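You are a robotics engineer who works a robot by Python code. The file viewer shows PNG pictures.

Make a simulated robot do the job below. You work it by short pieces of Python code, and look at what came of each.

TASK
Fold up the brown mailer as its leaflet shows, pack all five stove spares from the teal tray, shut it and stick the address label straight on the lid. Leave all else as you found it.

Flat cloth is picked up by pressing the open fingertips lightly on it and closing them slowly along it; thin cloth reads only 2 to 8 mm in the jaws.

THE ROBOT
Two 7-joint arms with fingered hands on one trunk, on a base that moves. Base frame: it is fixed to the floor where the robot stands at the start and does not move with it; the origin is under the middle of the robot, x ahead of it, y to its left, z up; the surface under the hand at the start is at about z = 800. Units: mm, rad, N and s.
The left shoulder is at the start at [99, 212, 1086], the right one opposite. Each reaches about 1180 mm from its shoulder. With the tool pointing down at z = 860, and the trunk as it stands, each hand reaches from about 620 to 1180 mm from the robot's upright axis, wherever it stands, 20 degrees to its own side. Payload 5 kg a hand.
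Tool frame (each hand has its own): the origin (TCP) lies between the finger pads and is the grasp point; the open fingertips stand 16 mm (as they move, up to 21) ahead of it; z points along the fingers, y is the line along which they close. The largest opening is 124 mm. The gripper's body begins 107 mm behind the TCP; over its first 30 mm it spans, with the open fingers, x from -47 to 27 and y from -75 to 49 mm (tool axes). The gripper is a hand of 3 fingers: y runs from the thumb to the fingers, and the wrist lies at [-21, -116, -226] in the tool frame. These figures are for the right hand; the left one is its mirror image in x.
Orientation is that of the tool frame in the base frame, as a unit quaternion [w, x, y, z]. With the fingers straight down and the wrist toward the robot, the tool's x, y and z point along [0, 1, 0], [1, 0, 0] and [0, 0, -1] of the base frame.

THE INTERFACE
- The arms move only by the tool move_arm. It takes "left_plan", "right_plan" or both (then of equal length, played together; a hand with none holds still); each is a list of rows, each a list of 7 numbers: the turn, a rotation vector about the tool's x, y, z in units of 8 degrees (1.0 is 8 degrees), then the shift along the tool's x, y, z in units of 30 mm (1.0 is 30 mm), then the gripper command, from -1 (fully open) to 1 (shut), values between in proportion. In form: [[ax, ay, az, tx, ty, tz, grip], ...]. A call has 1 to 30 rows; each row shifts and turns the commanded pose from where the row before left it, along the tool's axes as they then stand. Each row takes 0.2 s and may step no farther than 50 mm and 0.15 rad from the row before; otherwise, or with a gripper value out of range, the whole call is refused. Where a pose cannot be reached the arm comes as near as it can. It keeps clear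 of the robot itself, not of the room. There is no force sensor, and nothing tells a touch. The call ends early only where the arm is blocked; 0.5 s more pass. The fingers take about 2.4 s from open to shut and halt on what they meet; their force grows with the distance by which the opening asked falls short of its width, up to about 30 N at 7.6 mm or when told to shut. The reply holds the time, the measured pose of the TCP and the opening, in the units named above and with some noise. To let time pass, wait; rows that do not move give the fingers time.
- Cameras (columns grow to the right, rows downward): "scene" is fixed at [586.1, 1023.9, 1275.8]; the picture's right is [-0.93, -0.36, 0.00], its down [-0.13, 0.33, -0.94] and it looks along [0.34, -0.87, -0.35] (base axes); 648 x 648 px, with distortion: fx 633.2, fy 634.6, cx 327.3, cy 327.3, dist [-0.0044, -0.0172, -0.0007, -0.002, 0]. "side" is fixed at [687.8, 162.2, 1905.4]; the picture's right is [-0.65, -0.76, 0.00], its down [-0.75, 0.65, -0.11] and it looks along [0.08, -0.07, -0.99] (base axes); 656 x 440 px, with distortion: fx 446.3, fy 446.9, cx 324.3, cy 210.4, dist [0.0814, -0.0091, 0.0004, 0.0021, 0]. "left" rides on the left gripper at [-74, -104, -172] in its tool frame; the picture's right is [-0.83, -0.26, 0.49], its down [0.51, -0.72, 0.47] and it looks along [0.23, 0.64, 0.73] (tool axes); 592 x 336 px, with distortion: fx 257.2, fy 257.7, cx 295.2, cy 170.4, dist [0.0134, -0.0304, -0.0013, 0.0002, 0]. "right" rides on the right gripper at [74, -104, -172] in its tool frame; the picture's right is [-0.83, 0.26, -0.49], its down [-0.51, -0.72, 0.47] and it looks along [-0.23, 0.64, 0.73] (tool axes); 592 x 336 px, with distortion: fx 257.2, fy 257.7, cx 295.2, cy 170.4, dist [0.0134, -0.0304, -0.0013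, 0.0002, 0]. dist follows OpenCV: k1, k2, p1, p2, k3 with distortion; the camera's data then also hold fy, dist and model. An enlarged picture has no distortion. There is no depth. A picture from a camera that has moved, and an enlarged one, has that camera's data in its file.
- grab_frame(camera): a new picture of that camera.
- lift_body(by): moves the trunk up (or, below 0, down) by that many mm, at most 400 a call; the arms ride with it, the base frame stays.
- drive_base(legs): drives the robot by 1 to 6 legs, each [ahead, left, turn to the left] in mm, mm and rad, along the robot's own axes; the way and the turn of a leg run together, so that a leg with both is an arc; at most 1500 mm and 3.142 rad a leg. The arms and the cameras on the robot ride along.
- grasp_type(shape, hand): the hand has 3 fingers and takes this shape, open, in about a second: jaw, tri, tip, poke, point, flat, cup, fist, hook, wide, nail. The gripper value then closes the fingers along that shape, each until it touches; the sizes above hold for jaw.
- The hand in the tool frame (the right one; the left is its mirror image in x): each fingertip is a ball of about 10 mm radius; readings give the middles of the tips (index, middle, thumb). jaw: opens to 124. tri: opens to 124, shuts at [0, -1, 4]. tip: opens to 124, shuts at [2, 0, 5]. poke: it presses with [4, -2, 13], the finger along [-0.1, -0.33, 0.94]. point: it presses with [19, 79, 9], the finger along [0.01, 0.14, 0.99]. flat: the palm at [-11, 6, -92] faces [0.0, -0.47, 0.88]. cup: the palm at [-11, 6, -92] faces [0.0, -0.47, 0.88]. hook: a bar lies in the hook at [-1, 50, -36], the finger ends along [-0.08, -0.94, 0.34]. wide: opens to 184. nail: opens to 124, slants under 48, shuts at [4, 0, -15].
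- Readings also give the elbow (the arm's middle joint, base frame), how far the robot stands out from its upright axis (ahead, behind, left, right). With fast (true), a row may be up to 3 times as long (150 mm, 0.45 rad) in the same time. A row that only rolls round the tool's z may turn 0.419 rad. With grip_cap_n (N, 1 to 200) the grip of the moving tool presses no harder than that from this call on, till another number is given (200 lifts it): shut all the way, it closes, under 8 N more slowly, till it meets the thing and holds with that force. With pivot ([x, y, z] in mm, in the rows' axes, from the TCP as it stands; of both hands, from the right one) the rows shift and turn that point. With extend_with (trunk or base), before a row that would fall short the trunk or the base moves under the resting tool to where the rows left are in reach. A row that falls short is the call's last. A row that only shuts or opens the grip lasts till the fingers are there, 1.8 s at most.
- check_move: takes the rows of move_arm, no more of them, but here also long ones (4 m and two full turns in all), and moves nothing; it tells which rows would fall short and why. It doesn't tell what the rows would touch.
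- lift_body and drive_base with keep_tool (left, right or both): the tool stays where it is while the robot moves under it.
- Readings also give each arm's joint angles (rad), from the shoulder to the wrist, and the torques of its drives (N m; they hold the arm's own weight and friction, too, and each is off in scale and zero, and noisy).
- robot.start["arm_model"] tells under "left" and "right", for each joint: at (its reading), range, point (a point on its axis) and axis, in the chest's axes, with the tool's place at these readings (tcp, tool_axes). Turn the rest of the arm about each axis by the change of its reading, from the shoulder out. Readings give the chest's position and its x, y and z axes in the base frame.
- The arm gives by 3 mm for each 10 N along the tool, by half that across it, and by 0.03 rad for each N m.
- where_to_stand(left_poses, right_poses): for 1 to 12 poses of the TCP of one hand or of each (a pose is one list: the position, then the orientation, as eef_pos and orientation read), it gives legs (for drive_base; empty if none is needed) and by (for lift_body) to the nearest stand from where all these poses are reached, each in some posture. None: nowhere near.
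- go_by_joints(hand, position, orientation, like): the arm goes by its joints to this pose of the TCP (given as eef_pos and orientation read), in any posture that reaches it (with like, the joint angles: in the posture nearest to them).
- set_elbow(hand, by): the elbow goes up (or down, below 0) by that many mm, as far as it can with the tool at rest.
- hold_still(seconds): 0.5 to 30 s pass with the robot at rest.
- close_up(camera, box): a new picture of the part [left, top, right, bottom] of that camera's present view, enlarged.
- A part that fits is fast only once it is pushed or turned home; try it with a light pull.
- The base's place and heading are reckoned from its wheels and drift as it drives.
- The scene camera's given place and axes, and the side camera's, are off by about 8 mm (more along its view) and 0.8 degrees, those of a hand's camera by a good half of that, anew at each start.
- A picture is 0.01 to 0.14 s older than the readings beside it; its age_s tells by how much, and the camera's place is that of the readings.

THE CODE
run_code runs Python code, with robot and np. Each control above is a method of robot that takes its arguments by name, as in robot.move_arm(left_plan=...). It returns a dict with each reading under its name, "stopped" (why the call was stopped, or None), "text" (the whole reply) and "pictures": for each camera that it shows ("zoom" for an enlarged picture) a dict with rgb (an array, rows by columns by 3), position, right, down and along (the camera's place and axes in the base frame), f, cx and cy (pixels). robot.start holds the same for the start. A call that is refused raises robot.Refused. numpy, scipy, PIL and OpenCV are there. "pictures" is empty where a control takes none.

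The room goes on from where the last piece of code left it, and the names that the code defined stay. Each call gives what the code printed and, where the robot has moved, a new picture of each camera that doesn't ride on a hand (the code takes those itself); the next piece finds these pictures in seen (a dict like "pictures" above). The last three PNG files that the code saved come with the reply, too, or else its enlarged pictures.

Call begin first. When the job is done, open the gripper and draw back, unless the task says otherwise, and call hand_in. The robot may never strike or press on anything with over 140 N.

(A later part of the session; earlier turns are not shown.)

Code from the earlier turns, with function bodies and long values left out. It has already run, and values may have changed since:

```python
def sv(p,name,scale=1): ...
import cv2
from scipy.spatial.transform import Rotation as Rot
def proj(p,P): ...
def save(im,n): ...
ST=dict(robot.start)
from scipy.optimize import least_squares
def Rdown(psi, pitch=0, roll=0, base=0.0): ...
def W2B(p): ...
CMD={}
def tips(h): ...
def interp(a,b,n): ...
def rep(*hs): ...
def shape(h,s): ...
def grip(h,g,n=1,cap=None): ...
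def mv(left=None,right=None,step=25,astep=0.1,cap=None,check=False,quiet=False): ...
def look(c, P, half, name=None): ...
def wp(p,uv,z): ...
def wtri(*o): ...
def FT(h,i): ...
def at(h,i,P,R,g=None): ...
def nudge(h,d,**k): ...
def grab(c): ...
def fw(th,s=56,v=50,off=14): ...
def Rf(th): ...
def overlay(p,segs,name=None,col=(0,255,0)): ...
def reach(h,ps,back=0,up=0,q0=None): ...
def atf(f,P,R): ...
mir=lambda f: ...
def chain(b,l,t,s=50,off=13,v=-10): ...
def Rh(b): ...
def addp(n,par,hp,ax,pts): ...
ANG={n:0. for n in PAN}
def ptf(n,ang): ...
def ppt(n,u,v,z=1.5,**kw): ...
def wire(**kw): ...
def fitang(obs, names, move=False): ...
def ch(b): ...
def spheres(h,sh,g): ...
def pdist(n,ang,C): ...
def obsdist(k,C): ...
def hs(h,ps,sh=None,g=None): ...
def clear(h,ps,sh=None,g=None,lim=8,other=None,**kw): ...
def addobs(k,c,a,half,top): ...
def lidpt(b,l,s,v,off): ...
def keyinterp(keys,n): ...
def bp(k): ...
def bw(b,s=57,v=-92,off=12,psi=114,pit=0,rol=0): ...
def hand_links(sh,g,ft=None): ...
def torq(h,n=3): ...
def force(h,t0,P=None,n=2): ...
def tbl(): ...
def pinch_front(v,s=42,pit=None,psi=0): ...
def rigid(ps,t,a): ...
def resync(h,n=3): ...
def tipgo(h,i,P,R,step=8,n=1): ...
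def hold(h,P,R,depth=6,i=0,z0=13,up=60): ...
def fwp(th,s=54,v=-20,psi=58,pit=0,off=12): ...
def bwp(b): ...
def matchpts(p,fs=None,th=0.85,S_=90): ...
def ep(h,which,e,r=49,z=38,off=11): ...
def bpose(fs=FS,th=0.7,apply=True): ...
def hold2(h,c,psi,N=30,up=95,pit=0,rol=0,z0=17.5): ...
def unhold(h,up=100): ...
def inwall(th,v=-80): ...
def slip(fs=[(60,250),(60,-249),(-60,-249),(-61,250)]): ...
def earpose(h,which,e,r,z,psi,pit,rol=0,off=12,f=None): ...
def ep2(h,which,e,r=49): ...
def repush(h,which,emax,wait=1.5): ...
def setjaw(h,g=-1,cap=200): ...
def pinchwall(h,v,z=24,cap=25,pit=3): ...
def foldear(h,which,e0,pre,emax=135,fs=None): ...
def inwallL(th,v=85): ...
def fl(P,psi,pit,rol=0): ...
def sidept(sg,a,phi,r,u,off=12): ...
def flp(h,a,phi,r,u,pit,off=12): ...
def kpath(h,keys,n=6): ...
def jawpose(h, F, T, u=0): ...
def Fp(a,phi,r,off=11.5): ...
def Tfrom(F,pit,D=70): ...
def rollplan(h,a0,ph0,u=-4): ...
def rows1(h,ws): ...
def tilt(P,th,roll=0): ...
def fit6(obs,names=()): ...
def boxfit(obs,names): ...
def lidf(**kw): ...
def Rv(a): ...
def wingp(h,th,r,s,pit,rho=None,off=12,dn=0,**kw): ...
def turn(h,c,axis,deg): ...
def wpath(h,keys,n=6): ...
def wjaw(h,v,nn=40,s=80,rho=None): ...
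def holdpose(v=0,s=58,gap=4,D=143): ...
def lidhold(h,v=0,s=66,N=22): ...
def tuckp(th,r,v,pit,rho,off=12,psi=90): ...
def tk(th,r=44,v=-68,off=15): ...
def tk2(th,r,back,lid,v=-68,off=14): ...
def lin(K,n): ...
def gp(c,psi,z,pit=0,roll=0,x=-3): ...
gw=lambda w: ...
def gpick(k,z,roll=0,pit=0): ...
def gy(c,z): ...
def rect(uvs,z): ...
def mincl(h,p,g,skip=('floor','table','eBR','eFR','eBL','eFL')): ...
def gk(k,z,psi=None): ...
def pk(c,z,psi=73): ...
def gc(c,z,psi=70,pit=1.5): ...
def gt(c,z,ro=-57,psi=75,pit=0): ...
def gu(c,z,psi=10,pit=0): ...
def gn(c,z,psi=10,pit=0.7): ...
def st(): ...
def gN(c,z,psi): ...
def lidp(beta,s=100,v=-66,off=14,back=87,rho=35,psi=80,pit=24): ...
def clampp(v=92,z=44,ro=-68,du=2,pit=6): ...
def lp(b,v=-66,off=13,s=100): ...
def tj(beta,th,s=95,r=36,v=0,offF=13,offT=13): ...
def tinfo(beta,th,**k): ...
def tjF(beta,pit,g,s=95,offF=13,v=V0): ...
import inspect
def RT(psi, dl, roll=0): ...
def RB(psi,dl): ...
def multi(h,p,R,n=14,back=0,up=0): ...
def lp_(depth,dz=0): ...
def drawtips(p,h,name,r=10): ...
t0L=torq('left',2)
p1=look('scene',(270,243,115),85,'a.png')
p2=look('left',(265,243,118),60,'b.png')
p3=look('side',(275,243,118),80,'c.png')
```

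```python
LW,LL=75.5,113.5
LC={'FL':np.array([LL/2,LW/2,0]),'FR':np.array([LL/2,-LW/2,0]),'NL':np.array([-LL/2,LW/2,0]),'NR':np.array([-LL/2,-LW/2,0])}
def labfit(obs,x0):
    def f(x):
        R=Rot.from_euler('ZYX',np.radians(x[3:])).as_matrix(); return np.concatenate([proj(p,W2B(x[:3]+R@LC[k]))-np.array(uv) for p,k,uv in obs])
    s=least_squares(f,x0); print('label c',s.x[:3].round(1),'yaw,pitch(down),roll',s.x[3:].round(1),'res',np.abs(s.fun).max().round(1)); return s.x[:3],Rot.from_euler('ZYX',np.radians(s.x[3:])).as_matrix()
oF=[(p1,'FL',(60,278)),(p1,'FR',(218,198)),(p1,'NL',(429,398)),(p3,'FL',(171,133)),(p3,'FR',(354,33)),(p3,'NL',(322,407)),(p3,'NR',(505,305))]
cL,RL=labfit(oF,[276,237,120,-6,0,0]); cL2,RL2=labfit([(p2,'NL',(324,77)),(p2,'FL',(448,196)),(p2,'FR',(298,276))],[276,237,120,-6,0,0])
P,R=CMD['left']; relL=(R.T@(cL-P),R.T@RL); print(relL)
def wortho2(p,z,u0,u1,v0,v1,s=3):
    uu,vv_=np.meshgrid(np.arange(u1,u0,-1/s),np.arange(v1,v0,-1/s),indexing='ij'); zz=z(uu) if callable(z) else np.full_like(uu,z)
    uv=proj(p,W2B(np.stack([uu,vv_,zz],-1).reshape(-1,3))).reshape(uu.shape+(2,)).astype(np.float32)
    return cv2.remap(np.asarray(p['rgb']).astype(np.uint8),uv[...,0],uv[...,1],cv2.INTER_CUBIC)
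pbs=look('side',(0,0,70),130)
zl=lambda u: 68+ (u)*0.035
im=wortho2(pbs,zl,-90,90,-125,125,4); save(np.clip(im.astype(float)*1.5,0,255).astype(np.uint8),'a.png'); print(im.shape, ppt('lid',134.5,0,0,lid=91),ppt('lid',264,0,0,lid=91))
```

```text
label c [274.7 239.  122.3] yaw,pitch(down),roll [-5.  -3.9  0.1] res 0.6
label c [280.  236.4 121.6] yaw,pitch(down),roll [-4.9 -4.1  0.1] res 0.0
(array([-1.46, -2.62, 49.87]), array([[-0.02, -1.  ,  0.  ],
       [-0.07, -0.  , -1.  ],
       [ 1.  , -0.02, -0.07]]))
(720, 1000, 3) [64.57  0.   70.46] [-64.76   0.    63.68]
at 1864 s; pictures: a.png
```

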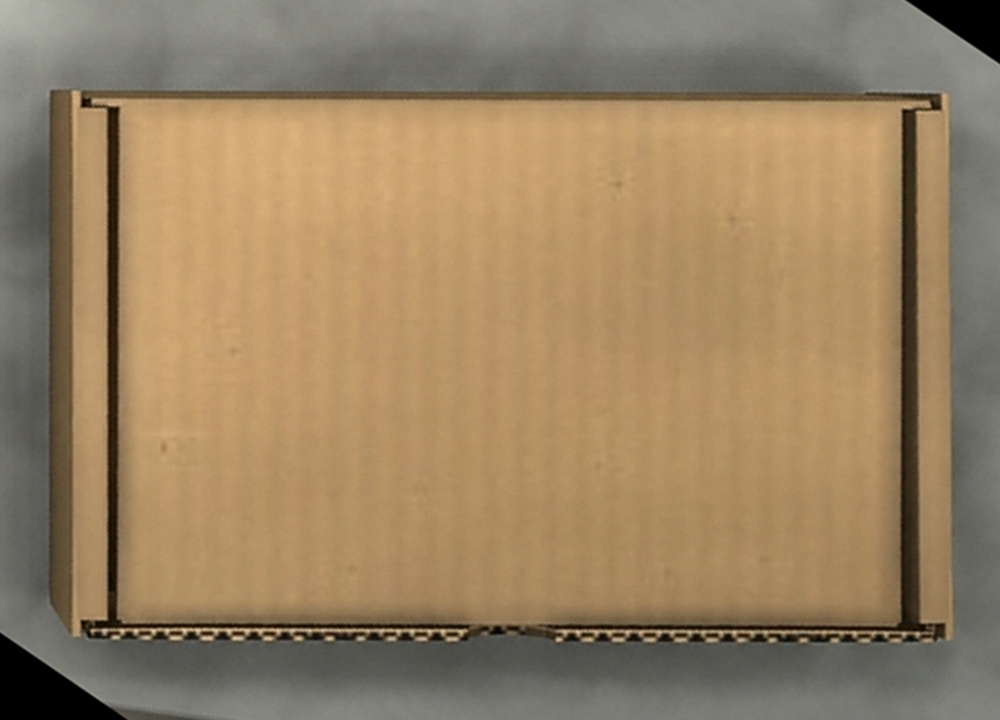

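```python
ANG.update(lid=91,tuck=88,back=92,front=92)
FE=np.array([56.4,-22.6,70.3])
def labp(tau,dz=0,du=0,dv=0,yaw=-0.15,roll=0):
    Rl=Rot.from_euler('ZYX',np.radians([yaw,tau,roll])).as_matrix(); c=FE+[du,dv,dz]-Rl@[LL/2,0,0]
    R=Rl@relL[1].T; return (c-R@relL[0],R)
for tau in (16,18,20,22,24,26):
    P=labp(tau); print(tau,P[0].round(1),reach('left',[P])[0],clear('left',P,'jaw',1,lim=15))
path=[(CMD['left'][0]+[-30,-20,40],None)]; path[0]=(path[0][0],CMD['left'][1]); path+=[labp(12,70),labp(22,25)]
cur=CMD['left']; dense=[]
for p in path: dense+=interp(cur,p,6); cur=p
print(reach('left',dense))
for p in dense[::2]: print(p[0].round(),clear('left',p,'jaw',1,lim=40,other=hs('right',CMD['right'])))
```

```text
16 [-45.9 -22.6 100.5] ['0.48'] M2-front:-7 I2-front:-5 M2-lid:-1 M2-tuck:0 I2-lid:1 I2-tuck:2 I3-front:7 M3-front:7 I3-lid:8
18 [-44.8 -22.6 104. ] ['0.50'] M2-front:-3 I2-front:-1 M2-lid:3 M2-tuck:4 I2-lid:5 I2-tuck:7 I3-front:10 M3-front:10 M3-lid:11
20 [-43.6 -22.6 107.5] ['0.51'] M2-front:1 I2-front:4 M2-lid:7 M2-tuck:9 I2-lid:10 I2-tuck:11 M3-front:13 I3-front:14
22 [-42.2 -22.6 111. ] ['0.52'] M2-front:5 I2-front:8 M2-lid:11 M2-tuck:13 I2-lid:14
24 [-40.8 -22.6 114.4] ['0.54'] M2-front:10 I2-front:12
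26 [-39.2 -22.6 117.8] ['0.54'] M2-front:14
(['0.75', '0.74', '0.72', '0.70', '0.68', '0.67', '0.59', '0.53', '0.48', '0.45', '0.44', '0.44', '0.45', '0.46', '0.48', '0.49', '0.50', '0.52'], array([ 2.19,  0.38, -1.75,  2.  ,  1.1 , -1.48, -1.36]), array([-158.26,  397.71,  410.29]))
[220. 240. 126.] M2-disp:19 I2-disp:21 M3-disp:26 I3-disp:27 M1-disp:33 I1-disp:37
[210. 233. 140.] M2-disp:35 I2-disp:37
[200. 226. 153.] 
[155. 182. 160.] 
[ 74. 100. 161.] M1-lid:38 M1-pL:38 M2-lid:38 M2-pL:38 M1-iL:39 M2-iL:39
[ -7.  18. 163.] wrist-other:-9
[-47. -23. 159.] wrist-other:-3
[-45. -23. 150.] wrist-other:-14
[-43. -23. 141.] wrist-other:-25 M2-front:33 I2-front:37 M1-front:37 M2-lid:39
at 1864 s; pictures: none, as the robot has not moved
```

```python
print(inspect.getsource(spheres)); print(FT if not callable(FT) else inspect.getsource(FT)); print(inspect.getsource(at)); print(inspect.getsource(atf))
for psi in (45,60,75,90):
    pS=(np.array([20,-190,190.]),Rdown(psi,10)); print(psi,reach('right',interp(CMD['right'],pS,5)+[(np.array([42,-23,85.])-Rdown(psi,15)@[19,79,0],Rdown(psi,15))]))
```

```text
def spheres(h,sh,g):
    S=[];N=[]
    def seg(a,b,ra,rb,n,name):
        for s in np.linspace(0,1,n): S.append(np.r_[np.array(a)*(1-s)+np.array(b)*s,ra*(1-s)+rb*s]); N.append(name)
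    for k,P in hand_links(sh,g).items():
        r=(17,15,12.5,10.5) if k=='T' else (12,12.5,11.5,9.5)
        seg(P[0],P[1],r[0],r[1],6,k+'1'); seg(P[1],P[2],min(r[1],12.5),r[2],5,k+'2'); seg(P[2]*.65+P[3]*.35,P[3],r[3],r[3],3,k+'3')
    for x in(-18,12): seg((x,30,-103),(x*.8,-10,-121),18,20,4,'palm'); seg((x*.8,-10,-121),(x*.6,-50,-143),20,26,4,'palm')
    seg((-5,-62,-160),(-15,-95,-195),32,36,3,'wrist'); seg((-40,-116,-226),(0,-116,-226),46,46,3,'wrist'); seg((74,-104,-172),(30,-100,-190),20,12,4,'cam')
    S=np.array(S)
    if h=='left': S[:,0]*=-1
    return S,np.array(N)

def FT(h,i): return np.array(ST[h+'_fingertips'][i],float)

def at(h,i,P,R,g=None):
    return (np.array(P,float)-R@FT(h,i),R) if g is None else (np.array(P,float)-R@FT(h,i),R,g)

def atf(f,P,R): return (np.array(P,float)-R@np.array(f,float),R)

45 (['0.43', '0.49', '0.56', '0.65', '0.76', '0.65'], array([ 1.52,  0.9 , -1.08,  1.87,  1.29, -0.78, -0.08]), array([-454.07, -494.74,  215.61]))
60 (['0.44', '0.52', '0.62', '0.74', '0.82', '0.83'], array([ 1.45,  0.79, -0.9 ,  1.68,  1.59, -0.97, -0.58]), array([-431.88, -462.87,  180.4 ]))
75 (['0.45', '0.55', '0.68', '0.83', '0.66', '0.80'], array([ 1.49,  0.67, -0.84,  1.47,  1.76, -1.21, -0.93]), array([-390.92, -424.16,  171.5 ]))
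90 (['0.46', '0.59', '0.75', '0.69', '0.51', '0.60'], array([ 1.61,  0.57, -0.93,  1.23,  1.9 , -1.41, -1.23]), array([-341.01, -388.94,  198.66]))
at 1864 s; pictures: none, as the robot has not moved
```

```python
mv(right=(np.array([20,-200,190.]),Rdown(75,10)),step=25)
shape('right','poke'); grip('right',-1,4); print('poke',ST['right_fingertips'])
p1=look('scene',(20,-200,230),110,'a.png')
shape('right','point'); grip('right',-1,4); print('point',ST['right_fingertips'])
p2=look('scene',(20,-200,230),110,'b.png'); p3=grab('right'); sv(p3,'c.png')
```

```text
right tcp [  19.33 -198.49  189.2 ] err [-0.67  1.51 -0.8 ] aerr [ 0.52 -0.04  0.29] w 78.8 tips [[23.4, -148.7, 193.0], [47.4, -154.8, 194.4], [6.3, -246.4, 177.2]]
poke [[5.9, -5.7, 0.6], [-12.4, -4.3, -56.7], [22.0, 3.3, -43.5]]
point [[18.4, 78.1, 0.5], [-14.4, -9.3, -69.2], [22.9, 36.6, -32.9]]
at 1873 s; pictures: scene, side, a.png, b.png, c.png
```

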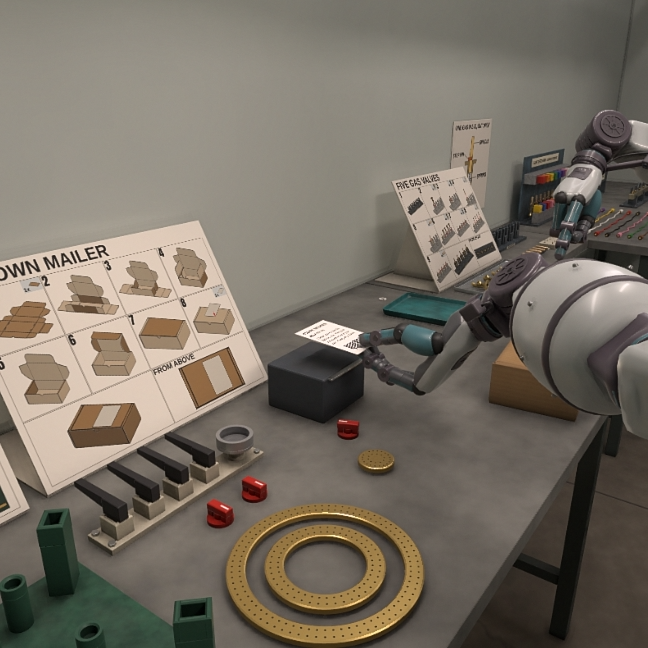

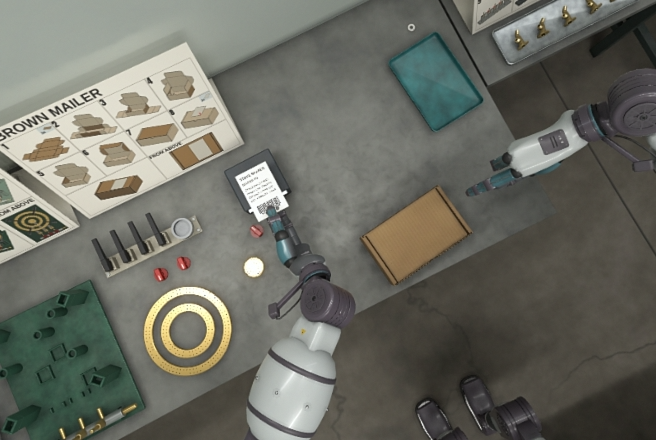

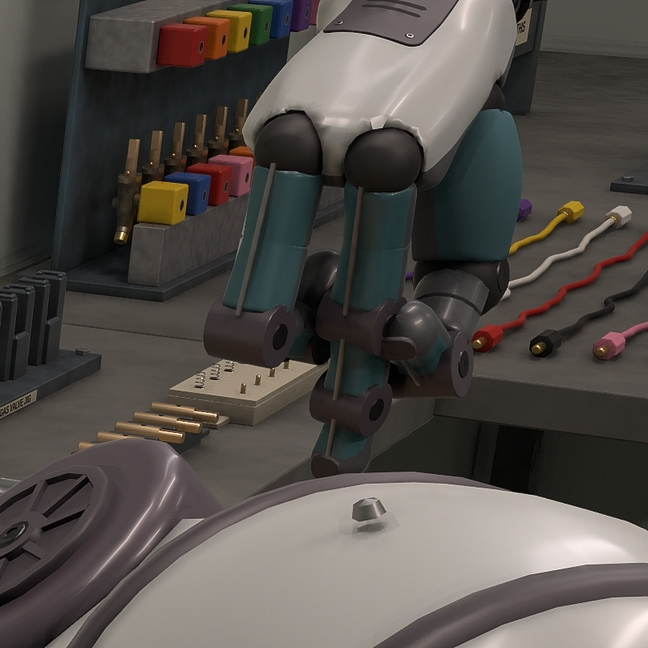

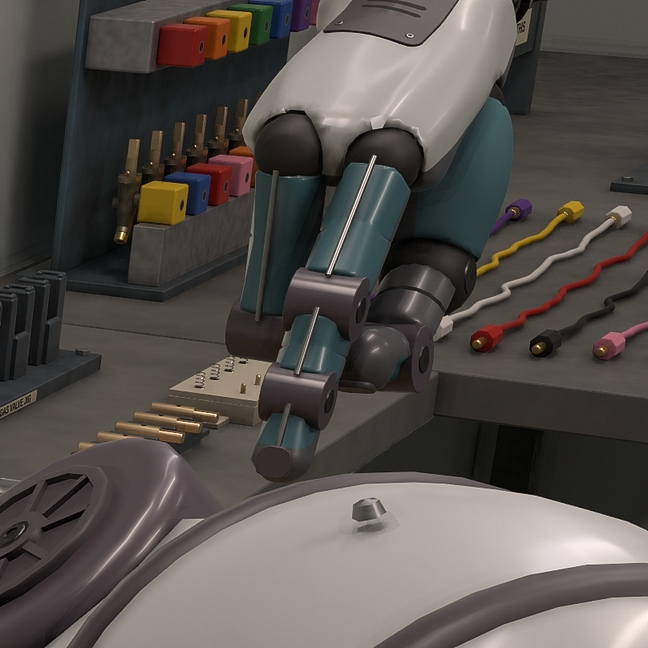

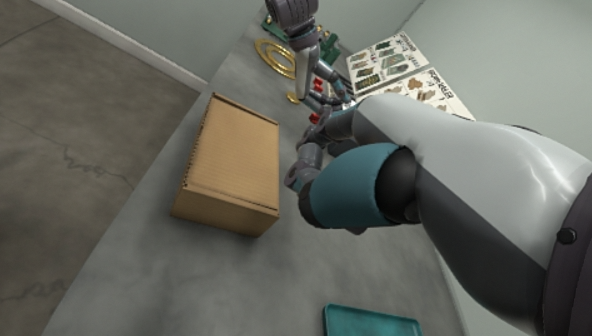

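```python
Rp=Rdown(75,8); fI=np.array([18.4,78.1,0.5])
mv(right=atf(fI,(60,-120,160),Rp),step=20)
oR=hs('right',CMD['right'],'jaw',-1)
path[-1]=labp(22,20)
cur=CMD['left']; dense=[]
for p in path: dense+=interp(cur,p,6); cur=p
print([clear('left',p,'jaw',1,lim=25,other=oR) for p in dense[8:]])
mv(left=path,step=12,astep=0.05)
p1=look('scene',(0,-20,90),100,'a.png'); p2=look('right',(0,-20,90),90,'b.png'); p3=look('side',(0,-10,90),110,'c.png')
```

```text
right tcp [  55.65 -196.98  150.7 ] err [-2.08  2.55  1.07] aerr [0.08 0.19 0.09] w 0.0 tips [[57.8, -117.5, 161.2], [64.9, -219.0, 217.9], [41.8, -160.5, 188.5]]
['', '', '', '', '', '', '', '', '', 'M2-front:25']
left tcp [-41.96 -21.63 130.4 ] err [ 0.28  1.01 -0.61] aerr [-0.03 -0.3  -0.01] w 0.0 tips [[-40.5, -13.7, 120.7], [-41.7, -37.6, 121.8], [-36.6, -21.6, 137.2]]
at 1882 s; pictures: scene, side, a.png, b.png, c.png
```

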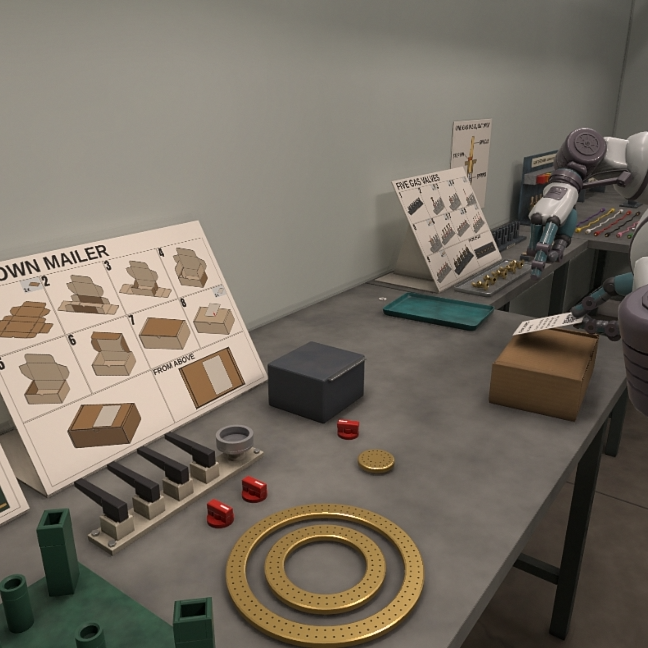

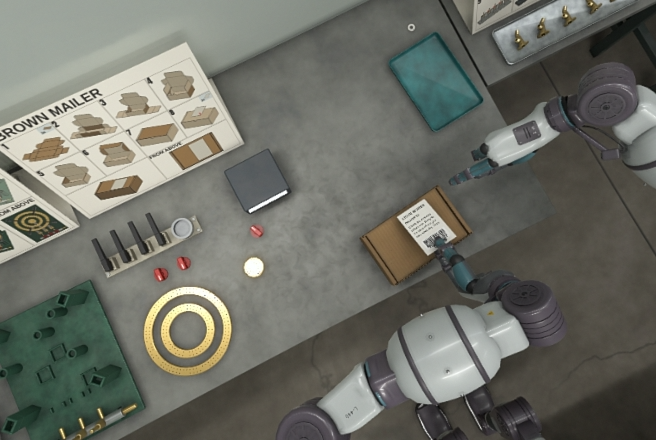

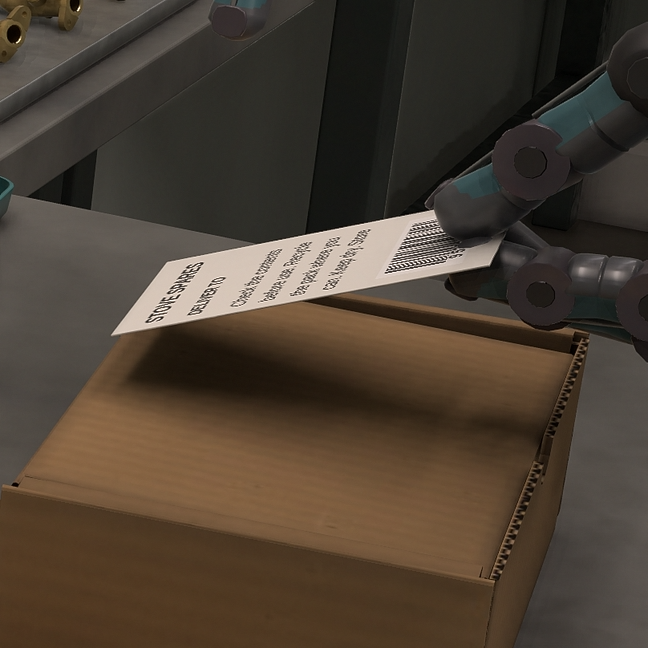

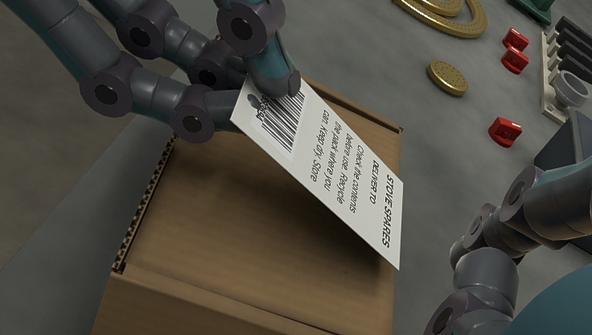

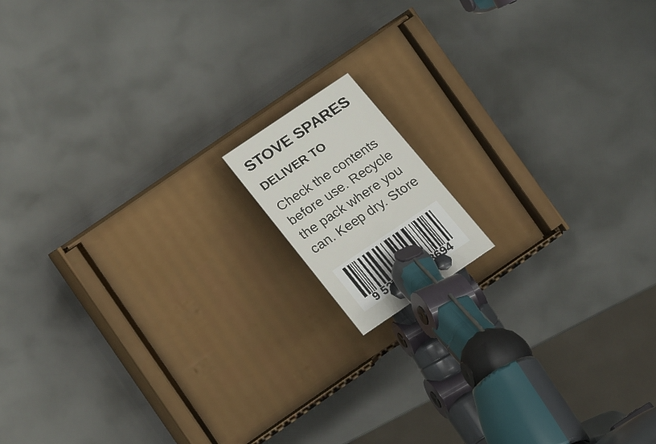

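```python
oF=[(p1,'FL',(111,335)),(p1,'FR',(167,262)),(p1,'NL',(490,265)),(p3,'FL',(222,156)),(p3,'FR',(348,73)),(p3,'NL',(362,335)),(p3,'NR',(496,246))]
cL,RL=labfit(oF,[0,-22,110,0,22,0])
for k in LC: print(k,(cL+RL@LC[k]).round(1))
cL2,RL2=labfit([(p2,'NR',(231,120)),(p2,'FL',(403,182)),(p2,'FR',(398,270))],[0,-22,110,0,22,0])
print('lid FR',wtri((p1,(571,351)),(p3,(545,234))),'lid BL',wtri((p1,(25,478)),(p3,(79,242))))
print('wall corner FR',wtri((p1,(588,334)),(p3,(568,228))))
```

```text
label c [  5.4 -21.9 109.9] yaw,pitch(down),roll [-1.  21.7 -0.3] res 1.7
FL [58.6 14.9 88.7]
FR [ 57.5 -60.6  89. ]
NL [-46.8  16.7 130.7]
NR [-47.9 -58.8 131. ]
label c [ 11.1 -25.1 110.2] yaw,pitch(down),roll [-0.6 22.4  0.8] res 0.0
lid FR (array([ -65.23, -100.81,   66.75]), [0.2, 0.2]) lid BL (array([63.53, 95.83, 70.1 ]), [0.2, 0.2])
wall corner FR (array([ -68.86, -111.24,   69.81]), [0.2, 0.2])
at 1882 s; pictures: none, as the robot has not moved
```

```python
P,R=CMD['left']; relL=(R.T@(cL-P),R.T@RL); FE=np.array([56.0,-22.6,70.0])
print(clear('left',labp(22.5,0),'jaw',1,lim=15))
mv(left=labp(22.5,4),step=3,astep=0.02)
p1=look('scene',(0,-20,85),80,'a.png'); p2=look('right',(-10,-20,85),75,'b.png'); p3=look('side',(0,-20,85),90,'c.png')
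```

```text
M2-front:8 I2-front:11 M2-lid:14
left tcp [-42.44 -21.8  116.7 ] err [ 1.29  2.05 -0.78] aerr [ 0.42 -0.   -0.26] w 0.0 tips [[-41.2, -13.7, 107.1], [-42.2, -37.6, 107.9], [-36.9, -21.8, 123.4]]
at 1884 s; pictures: scene, side, a.png, b.png, c.png
```

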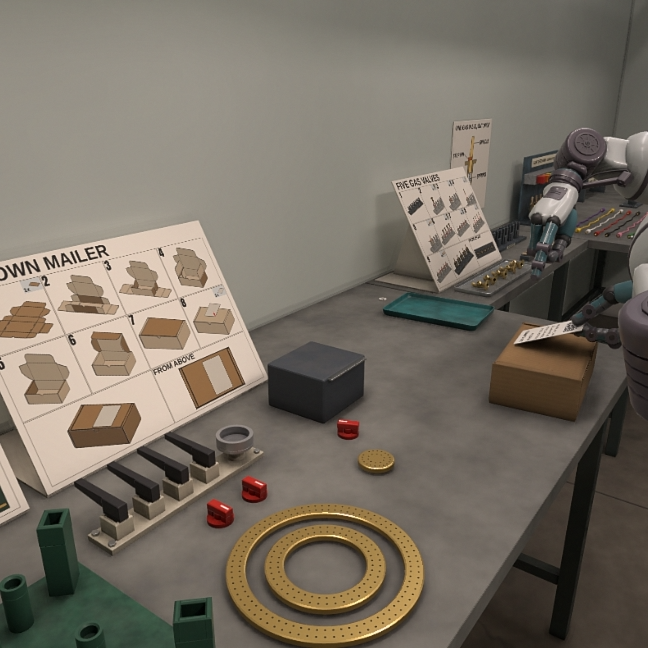

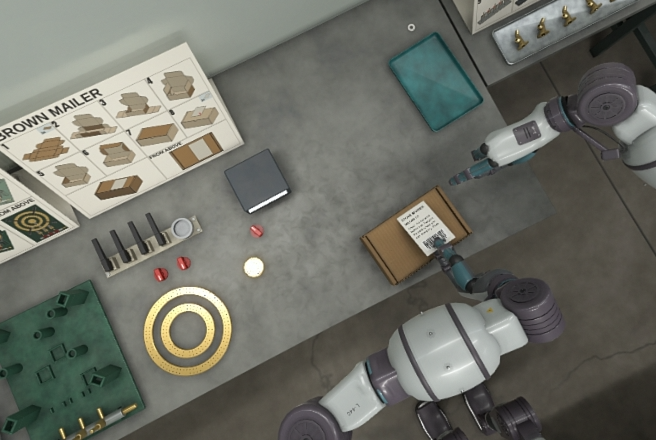

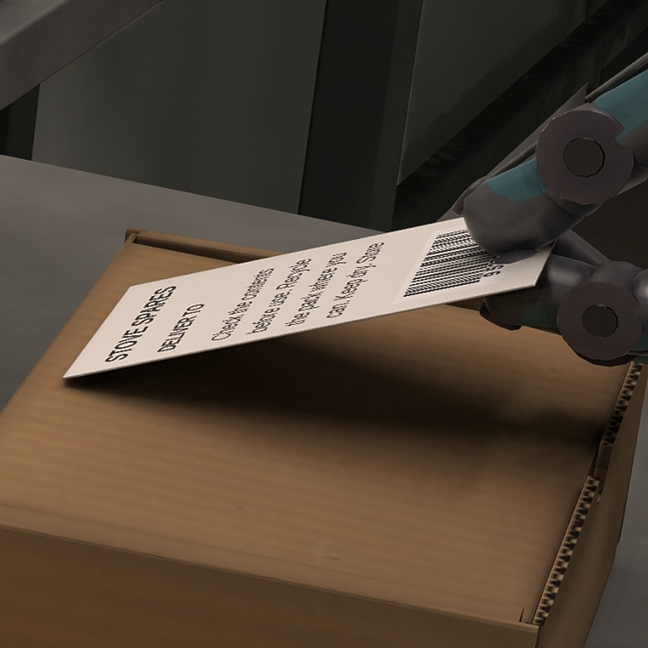

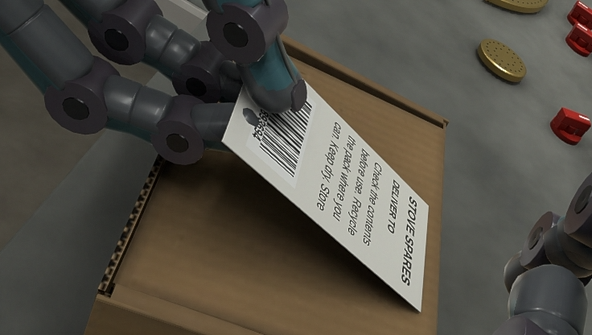

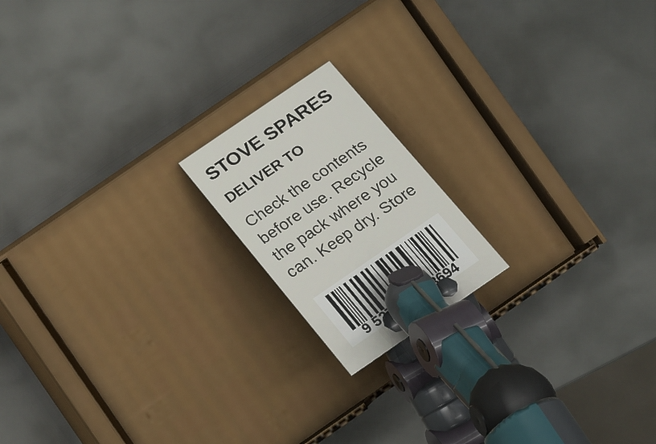

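```python
oF=[(p1,'FL',(63,378)),(p1,'FR',(130,287)),(p1,'NL',(535,286)),(p3,'FL',(178,162)),(p3,'FR',(329,61)),(p3,'NL',(352,376)),(p3,'NR',(509,267))]
cL,RL=labfit(oF,[0,-22,100,0,22,0])
for k in LC: print(k,(cL+RL@LC[k]).round(1))
im=wortho2(p3,73,20,80,-90,50,6); save(np.clip(im.astype(float)*1.2,0,255).astype(np.uint8),'a.png')
```

```text
label c [  2.9 -22.5  94.5] yaw,pitch(down),roll [-0.2 22.5  0.7] res 1.3
FL [55.6 15.1 73.2]
FR [ 55.  -60.4  72.3]
NL [-49.3  15.4 116.7]
NR [-49.8 -60.1 115.8]
at 1884 s; pictures: a.png
```

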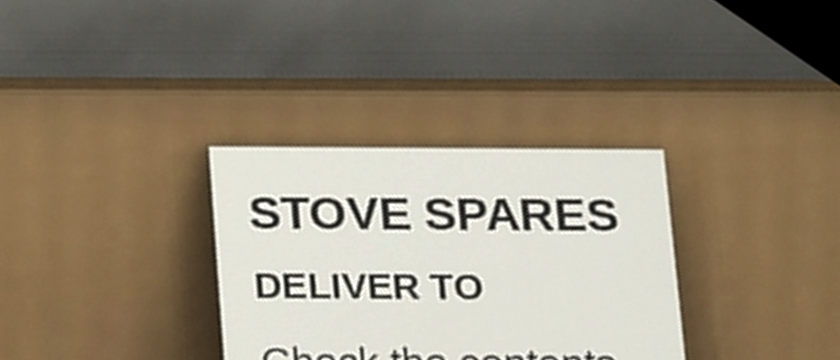

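```python
mv(left=labp(22.5,0.5,du=0.7),step=1,astep=0.02)
oL=hs('left',CMD['left'],'jaw',1)
tau=np.radians(22.5); S=np.array([56,-22.6,70.])+17*np.array([-np.cos(tau),0,np.sin(tau)]); Bc=S+10*np.array([np.sin(tau),0,np.cos(tau)]); print(Bc)
P=atf(fI,Bc,Rp); print(reach('right',[P])[0],clear('right',P,'jaw',-1,lim=40,other=oL))
mv(right=[atf(fI,Bc+[0,0,50],Rp),atf(fI,Bc+[0,0,10],Rp)],step=10)
p1=look('scene',(10,-20,85),80,'a.png'); p2=look('left',(20,-20,85),60,'b.png'); p3=look('side',(0,-20,85),90,'c.png')
drawtips(p1,'right','a.png')
```

```text
left tcp [-42.06 -21.64 113.  ] err [ 0.97  2.2  -0.98] aerr [ 0.36 -0.07 -0.3 ] w 0.0 tips [[-40.8, -13.6, 103.4], [-41.8, -37.5, 104.2], [-35.0, -22.4, 119.6]]
[ 44.12 -22.6   85.74]
['0.81'] I3-lid:2 M3-back:6 M3-lid:6 I3-back:7 I2-lid:18 M2-back:19 M2-lid:19 I2-back:21
right tcp [  39.02 -100.64   86.5 ] err [-2.83  1.49  1.13] aerr [0.2  0.18 0.09] w 0.0 tips [[41.2, -21.1, 97.1], [48.3, -122.8, 153.6], [25.2, -64.3, 124.3]]
at 1888 s; pictures: scene, side, b.png, c.png, a.png
```

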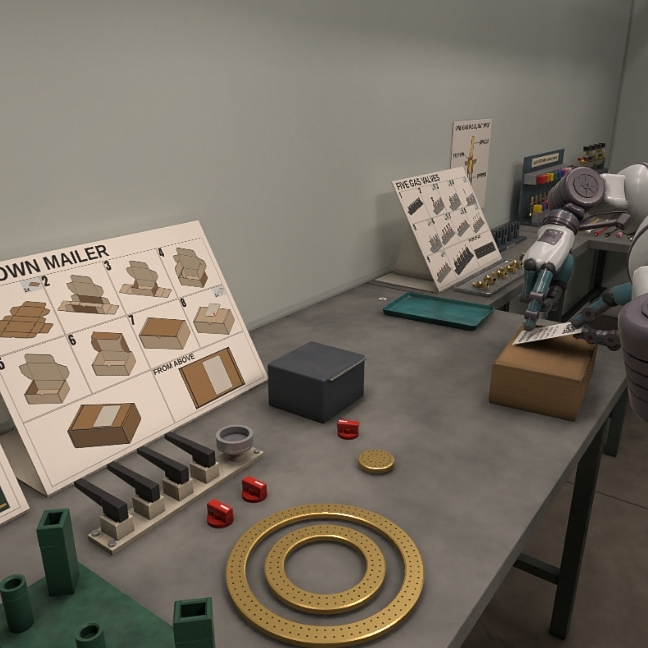

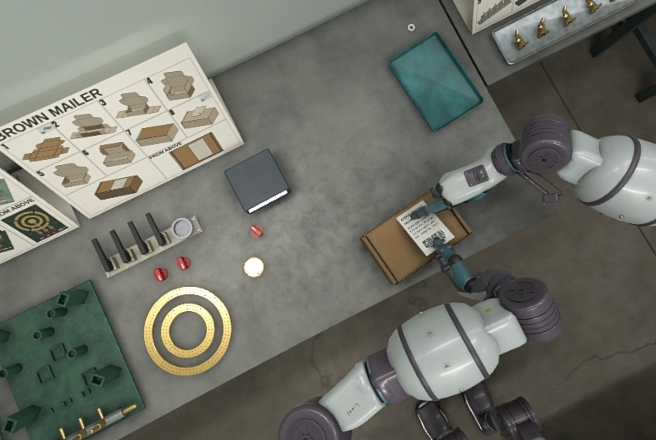

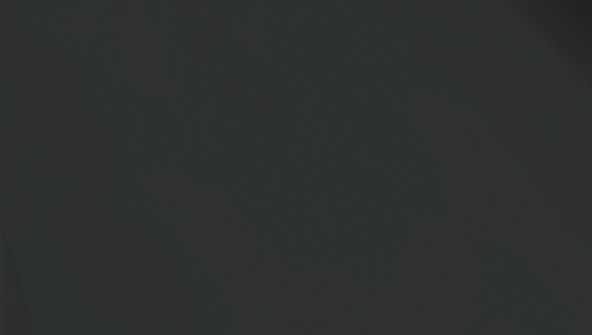

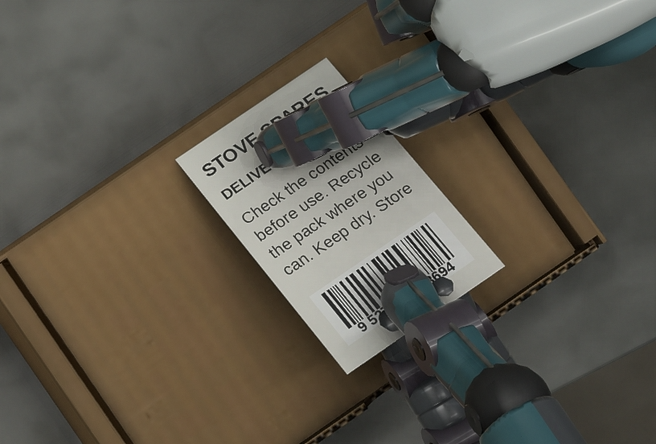

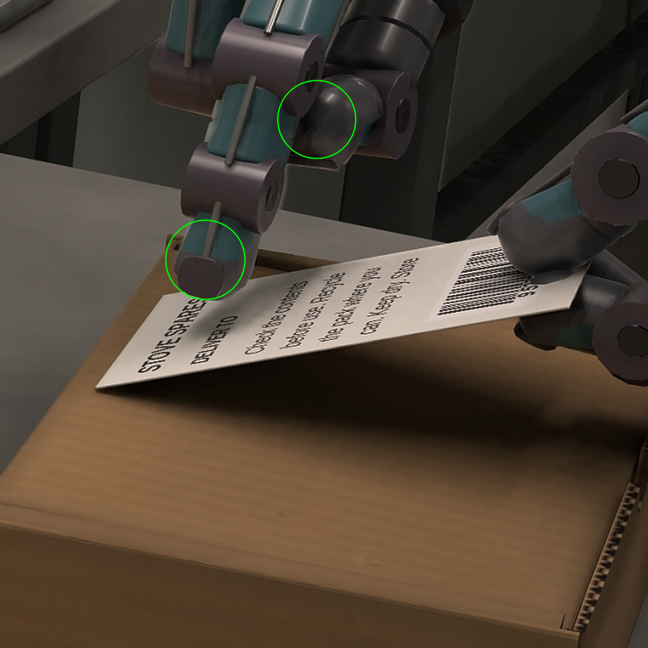

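```python
oF=[(p1,'FL',(95,388)),(p1,'FR',(163,296)),(p1,'NL',(569,308)),(p3,'FL',(175,159)),(p3,'FR',(327,58)),(p3,'NL',(347,375)),(p3,'NR',(505,265))]
cL,RL=labfit(oF,[0,-22,100,0,22,0]); print([(cL+RL@LC[k]).round(1) for k in LC])
Bp=Bc+[2,-1,0]
mv(right=atf(fI,Bp+[0,0,4],Rp),step=2); t0=torq('right',3)
for dz in (2,0.5,-1,-2.5):
    mv(right=atf(fI,Bp+[0,0,dz],Rp),step=1); F=force('right',t0,tips('right')[0],3); print(dz,F.round(1),ST['right_fingertips'][0])
    if F[2]>2.5: break
p1=look('scene',(10,-20,85),80,'a.png'); p2=look('right',(10,-20,85),70,'b.png'); p3=look('side',(0,-20,85),90,'c.png')
```

```text
label c [  4.3 -22.4  92.2] yaw,pitch(down),roll [-0.4 21.2  0.4] res 1.9
[array([57.6, 15. , 71.9]), array([ 56.9, -60.5,  71.4]), array([-48.2,  15.7, 112.9]), array([-48.9, -59.8, 112.5])]
right tcp [  41.56 -101.51   80.9 ] err [-2.29  1.63  1.53] aerr [0.19 0.07 0.09] w 0.0 tips [[43.7, -22.0, 91.5], [50.7, -123.6, 148.0], [27.6, -65.1, 118.7]]
right tcp [  42.57 -101.47   79.8 ] err [-1.29  1.66  2.43] aerr [0.07 0.08 0.08] w 0.0 tips [[44.7, -21.9, 90.3], [51.7, -123.5, 147.0], [28.6, -65.0, 117.5]]
2 [-0.1 -0.3  0.1] [18.4, 78.1, 0.5]
right tcp [  41.54 -101.31   78.1 ] err [-2.32  1.82  2.23] aerr [0.19 0.07 0.09] w 0.0 tips [[43.7, -21.8, 88.7], [50.7, -123.4, 145.2], [27.6, -64.9, 115.9]]
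0.5 [-0.  -0.2  0.4] [18.4, 78.1, 0.5]
right tcp [  42.74 -101.95   77.6 ] err [-1.12  1.18  3.23] aerr [0.2  0.18 0.09] w 0.0 tips [[44.9, -22.5, 88.2], [52.0, -124.1, 144.7], [28.9, -65.6, 115.4]]
-1 [ 0.2 -0.9  1.5] [18.4, 78.1, 0.5]
right tcp [  41.07 -101.58   75.5 ] err [-2.79  1.56  2.63] aerr [0.19 0.06 0.2 ] w 118.9 tips [[43.1, -22.1, 86.1], [50.2, -123.7, 142.7], [27.1, -65.2, 113.3]]
-2.5 [ 0.5 -0.1  1.4] [17.7, 77.5, -1.0]
at 1895 s; pictures: scene, side, a.png, b.png, c.png
```

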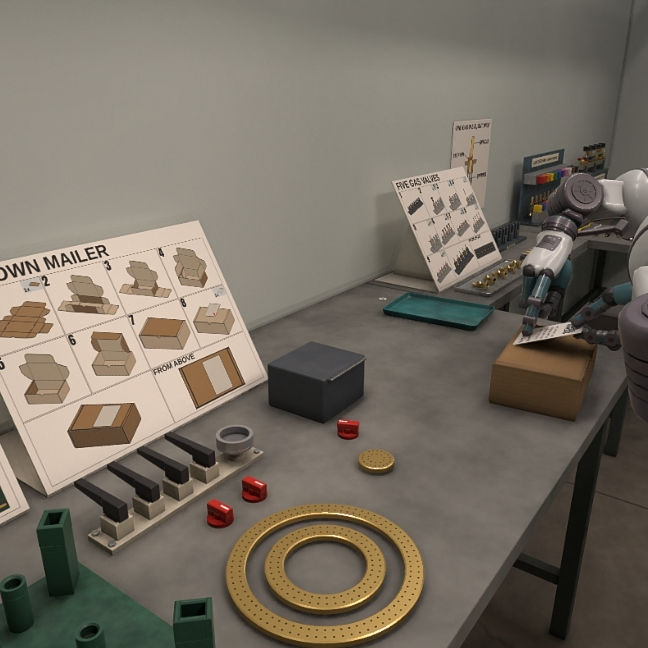

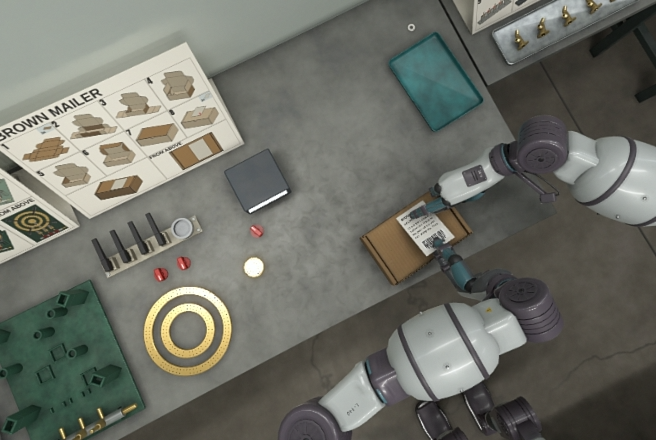

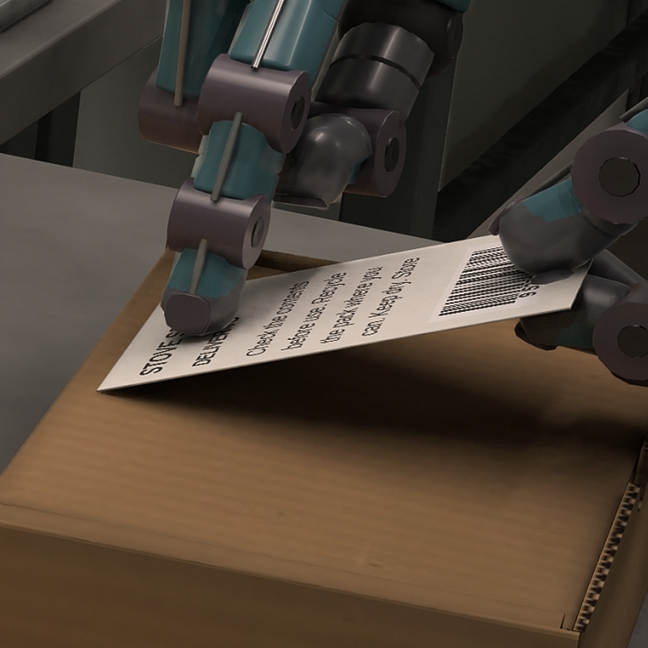

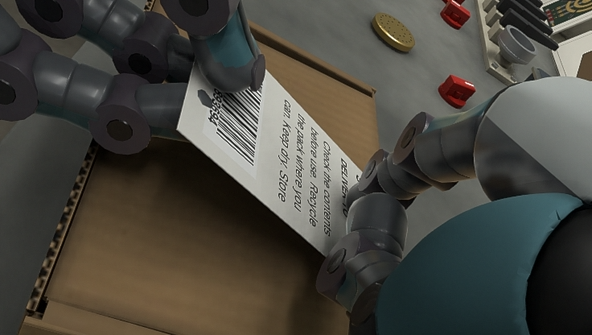

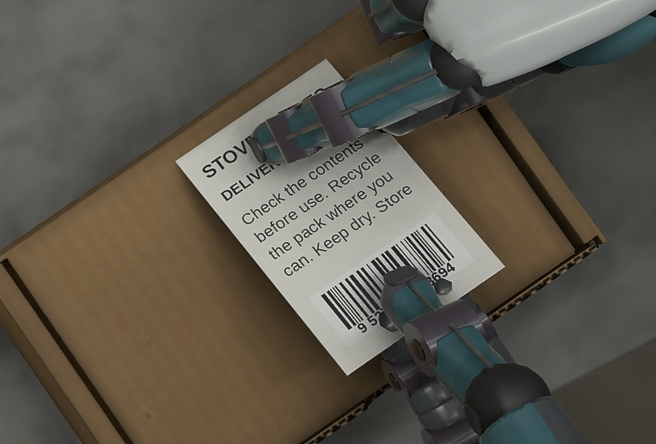

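```python
print('index DIP',wp(p1,(631,343),0) if False else wtri((p1,(631,343)),(p3,(394,378))),'middle DIP via right cam at v=-48')
P0,R0=CMD['left']
for k,Pk in hand_links('jaw',1).items():
    Q=Pk*[-1,1,1]; print(k,(P0+Q@R0.T).round(1).tolist())
for du in (0,-5,-10,-15,-20,-25,-30,-40):
    P=(P0-R0[:,1]*4+[du,0,-3],R0); print(du,clear('left',P,'jaw',0.85,lim=15))
```

```text
index DIP (array([-61.6 ,  -0.72, 100.91]), [0.1, 0.1]) middle DIP via right cam at v=-48
I [[-143.1, -10.8, 119.4], [-93.9, -13.5, 92.5], [-58.2, -14.9, 92.5], [-42.1, -15.9, 104.5]]
M [[-150.1, -40.7, 117.5], [-93.8, -40.5, 86.9], [-57.1, -39.9, 90.9], [-42.3, -39.9, 104.7]]
T [[-122.0, -17.4, 190.6], [-75.1, -20.0, 172.6], [-46.5, -22.6, 142.6], [-33.6, -23.9, 121.6]]
0 M2-front:6 I2-front:9 M2-lid:12 M2-tuck:13 I2-lid:14
-5 M2-front:7 I2-front:9 M2-lid:13 I2-lid:14 M2-tuck:14 M3-front:14
-10 M2-front:7 I2-front:9 M2-lid:13 M2-tuck:14 M3-front:14 I2-lid:15 I3-front:15
-15 M2-front:8 I2-front:10 M3-front:13 M2-lid:14 I3-front:15
-20 M2-front:10 I2-front:12 M3-front:14
-25 M2-front:13
-30 
-40
at 1895 s; pictures: none, as the robot has not moved
```

```python
nudge('right',[0,0,-0.7])
mv(left=[(P0-R0[:,1]*1.5,R0,0.9),(P0-R0[:,1]*3,R0,0.82)],step=1); grip('left',0.82,3); rep('left'); print(ST['left_fingertips'],force('right',t0,tips('right')[0],3).round(1))
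p1=look('scene',(0,-20,85),80,'a.png'); p2=look('right',(-10,-20,85),70,'b.png'); p3=look('side',(0,-20,85),90,'c.png')
```

```text
right tcp [  40.96 -101.49   75.2 ] err [-2.9   1.64  3.03] aerr [0.42 0.05 0.2 ] w 118.9 tips [[43.5, -23.7, 86.3], [50.1, -123.9, 142.3], [26.9, -65.3, 113.1]]
left tcp [-40.71 -21.87 114.9 ] err [ 0.97  1.97 -1.76] aerr [ 0.36 -0.07 -0.3 ] w 11.6 tips [[-43.5, -12.8, 99.2], [-43.7, -37.9, 99.4], [-31.5, -22.4, 128.1]]
left tcp [-40.81 -21.88 114.9 ] err [ 0.87  1.96 -1.76] aerr [ 0.36 -0.07 -0.3 ] w 11.9 tips [[-43.6, -12.9, 99.2], [-43.3, -37.8, 98.2], [-31.6, -22.4, 128.1]]
[[-9.0, 15.3, 4.4], [15.9, 15.9, 5.5], [0.4, -15.9, 2.3]] [ 0.8 -0.1  2. ]
at 1900 s; pictures: scene, side, a.png, b.png, c.png
```

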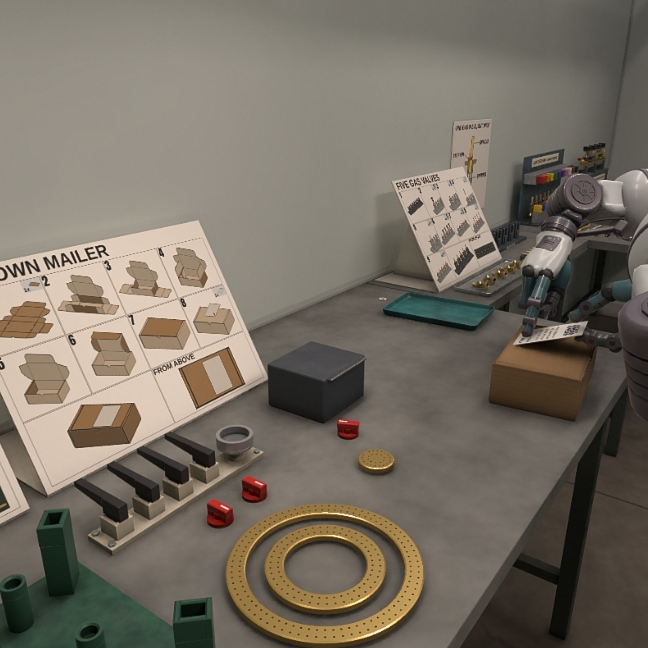

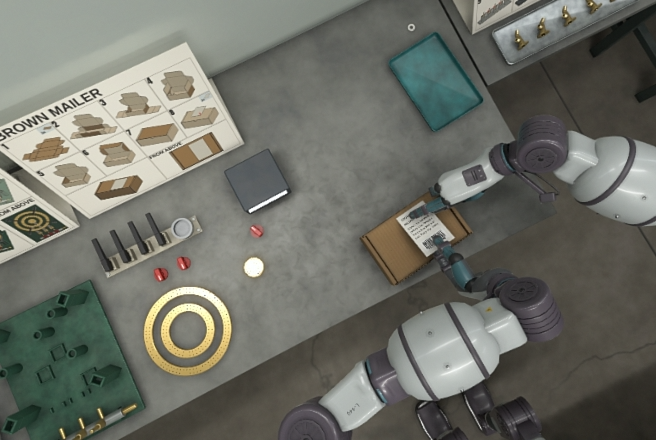

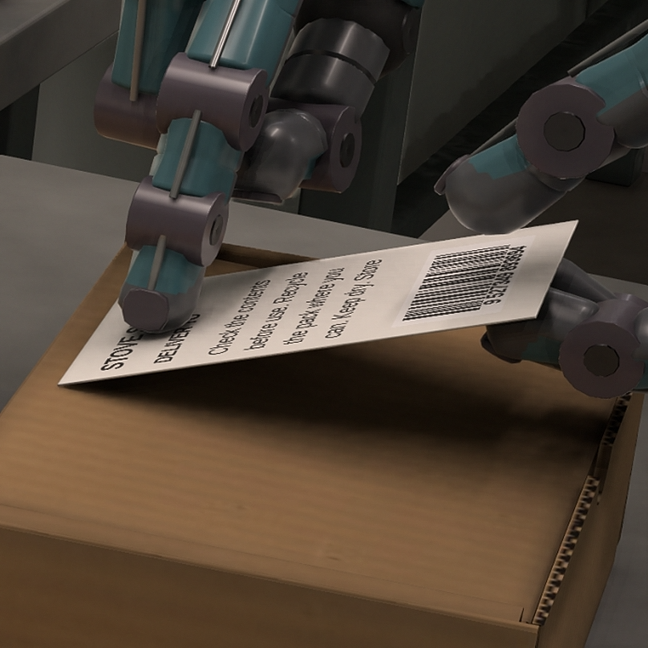

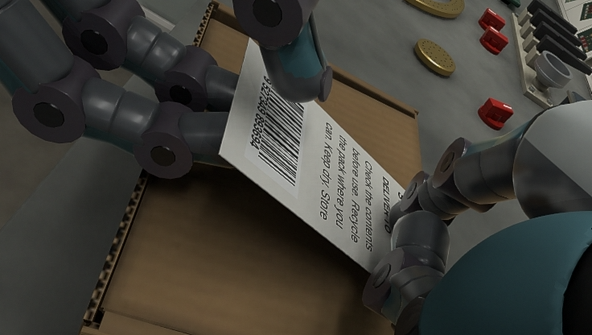

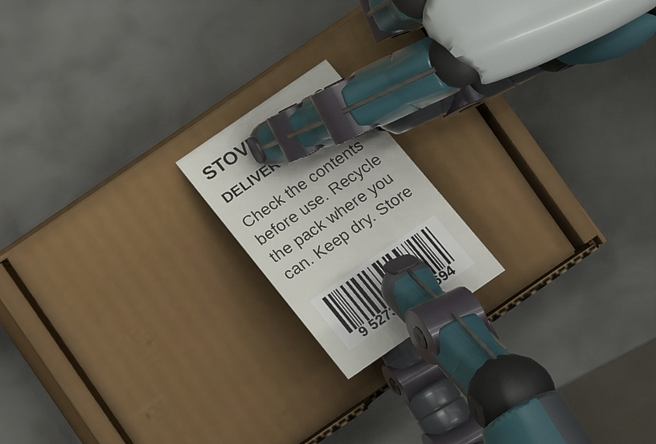

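```python
PL=CMD['left'][0].copy(); PR=CMD['right'][0].copy()
mv(left=(PL+[-9,0,0],None),right=(PR+[0,0,-0.9],None),step=0.8); print(force('right',t0,tips('right')[0],2).round(1))
p1=look('scene',(0,-20,85),80,'a.png'); p2=look('right',(-10,-20,85),70,'b.png'); p3=look('side',(0,-20,85),90,'c.png')
```

```text
left tcp [-49.23 -21.61 116.  ] err [ 1.46  2.23 -0.66] aerr [ 0.36 -0.07 -0.3 ] w 11.7 tips [[-52.0, -12.6, 100.3], [-51.7, -37.5, 99.3], [-40.1, -22.1, 129.2]]
right tcp [ 41.63 -99.78  72.8 ] err [-2.23  3.35  1.53] aerr [0.42 0.17 0.1 ] w 119.0 tips [[43.0, -20.6, 85.1], [50.9, -122.2, 139.8], [27.8, -63.6, 110.8]]
[ 0.5 -0.1  3.1]
at 1903 s; pictures: scene, side, a.png, b.png, c.png
```

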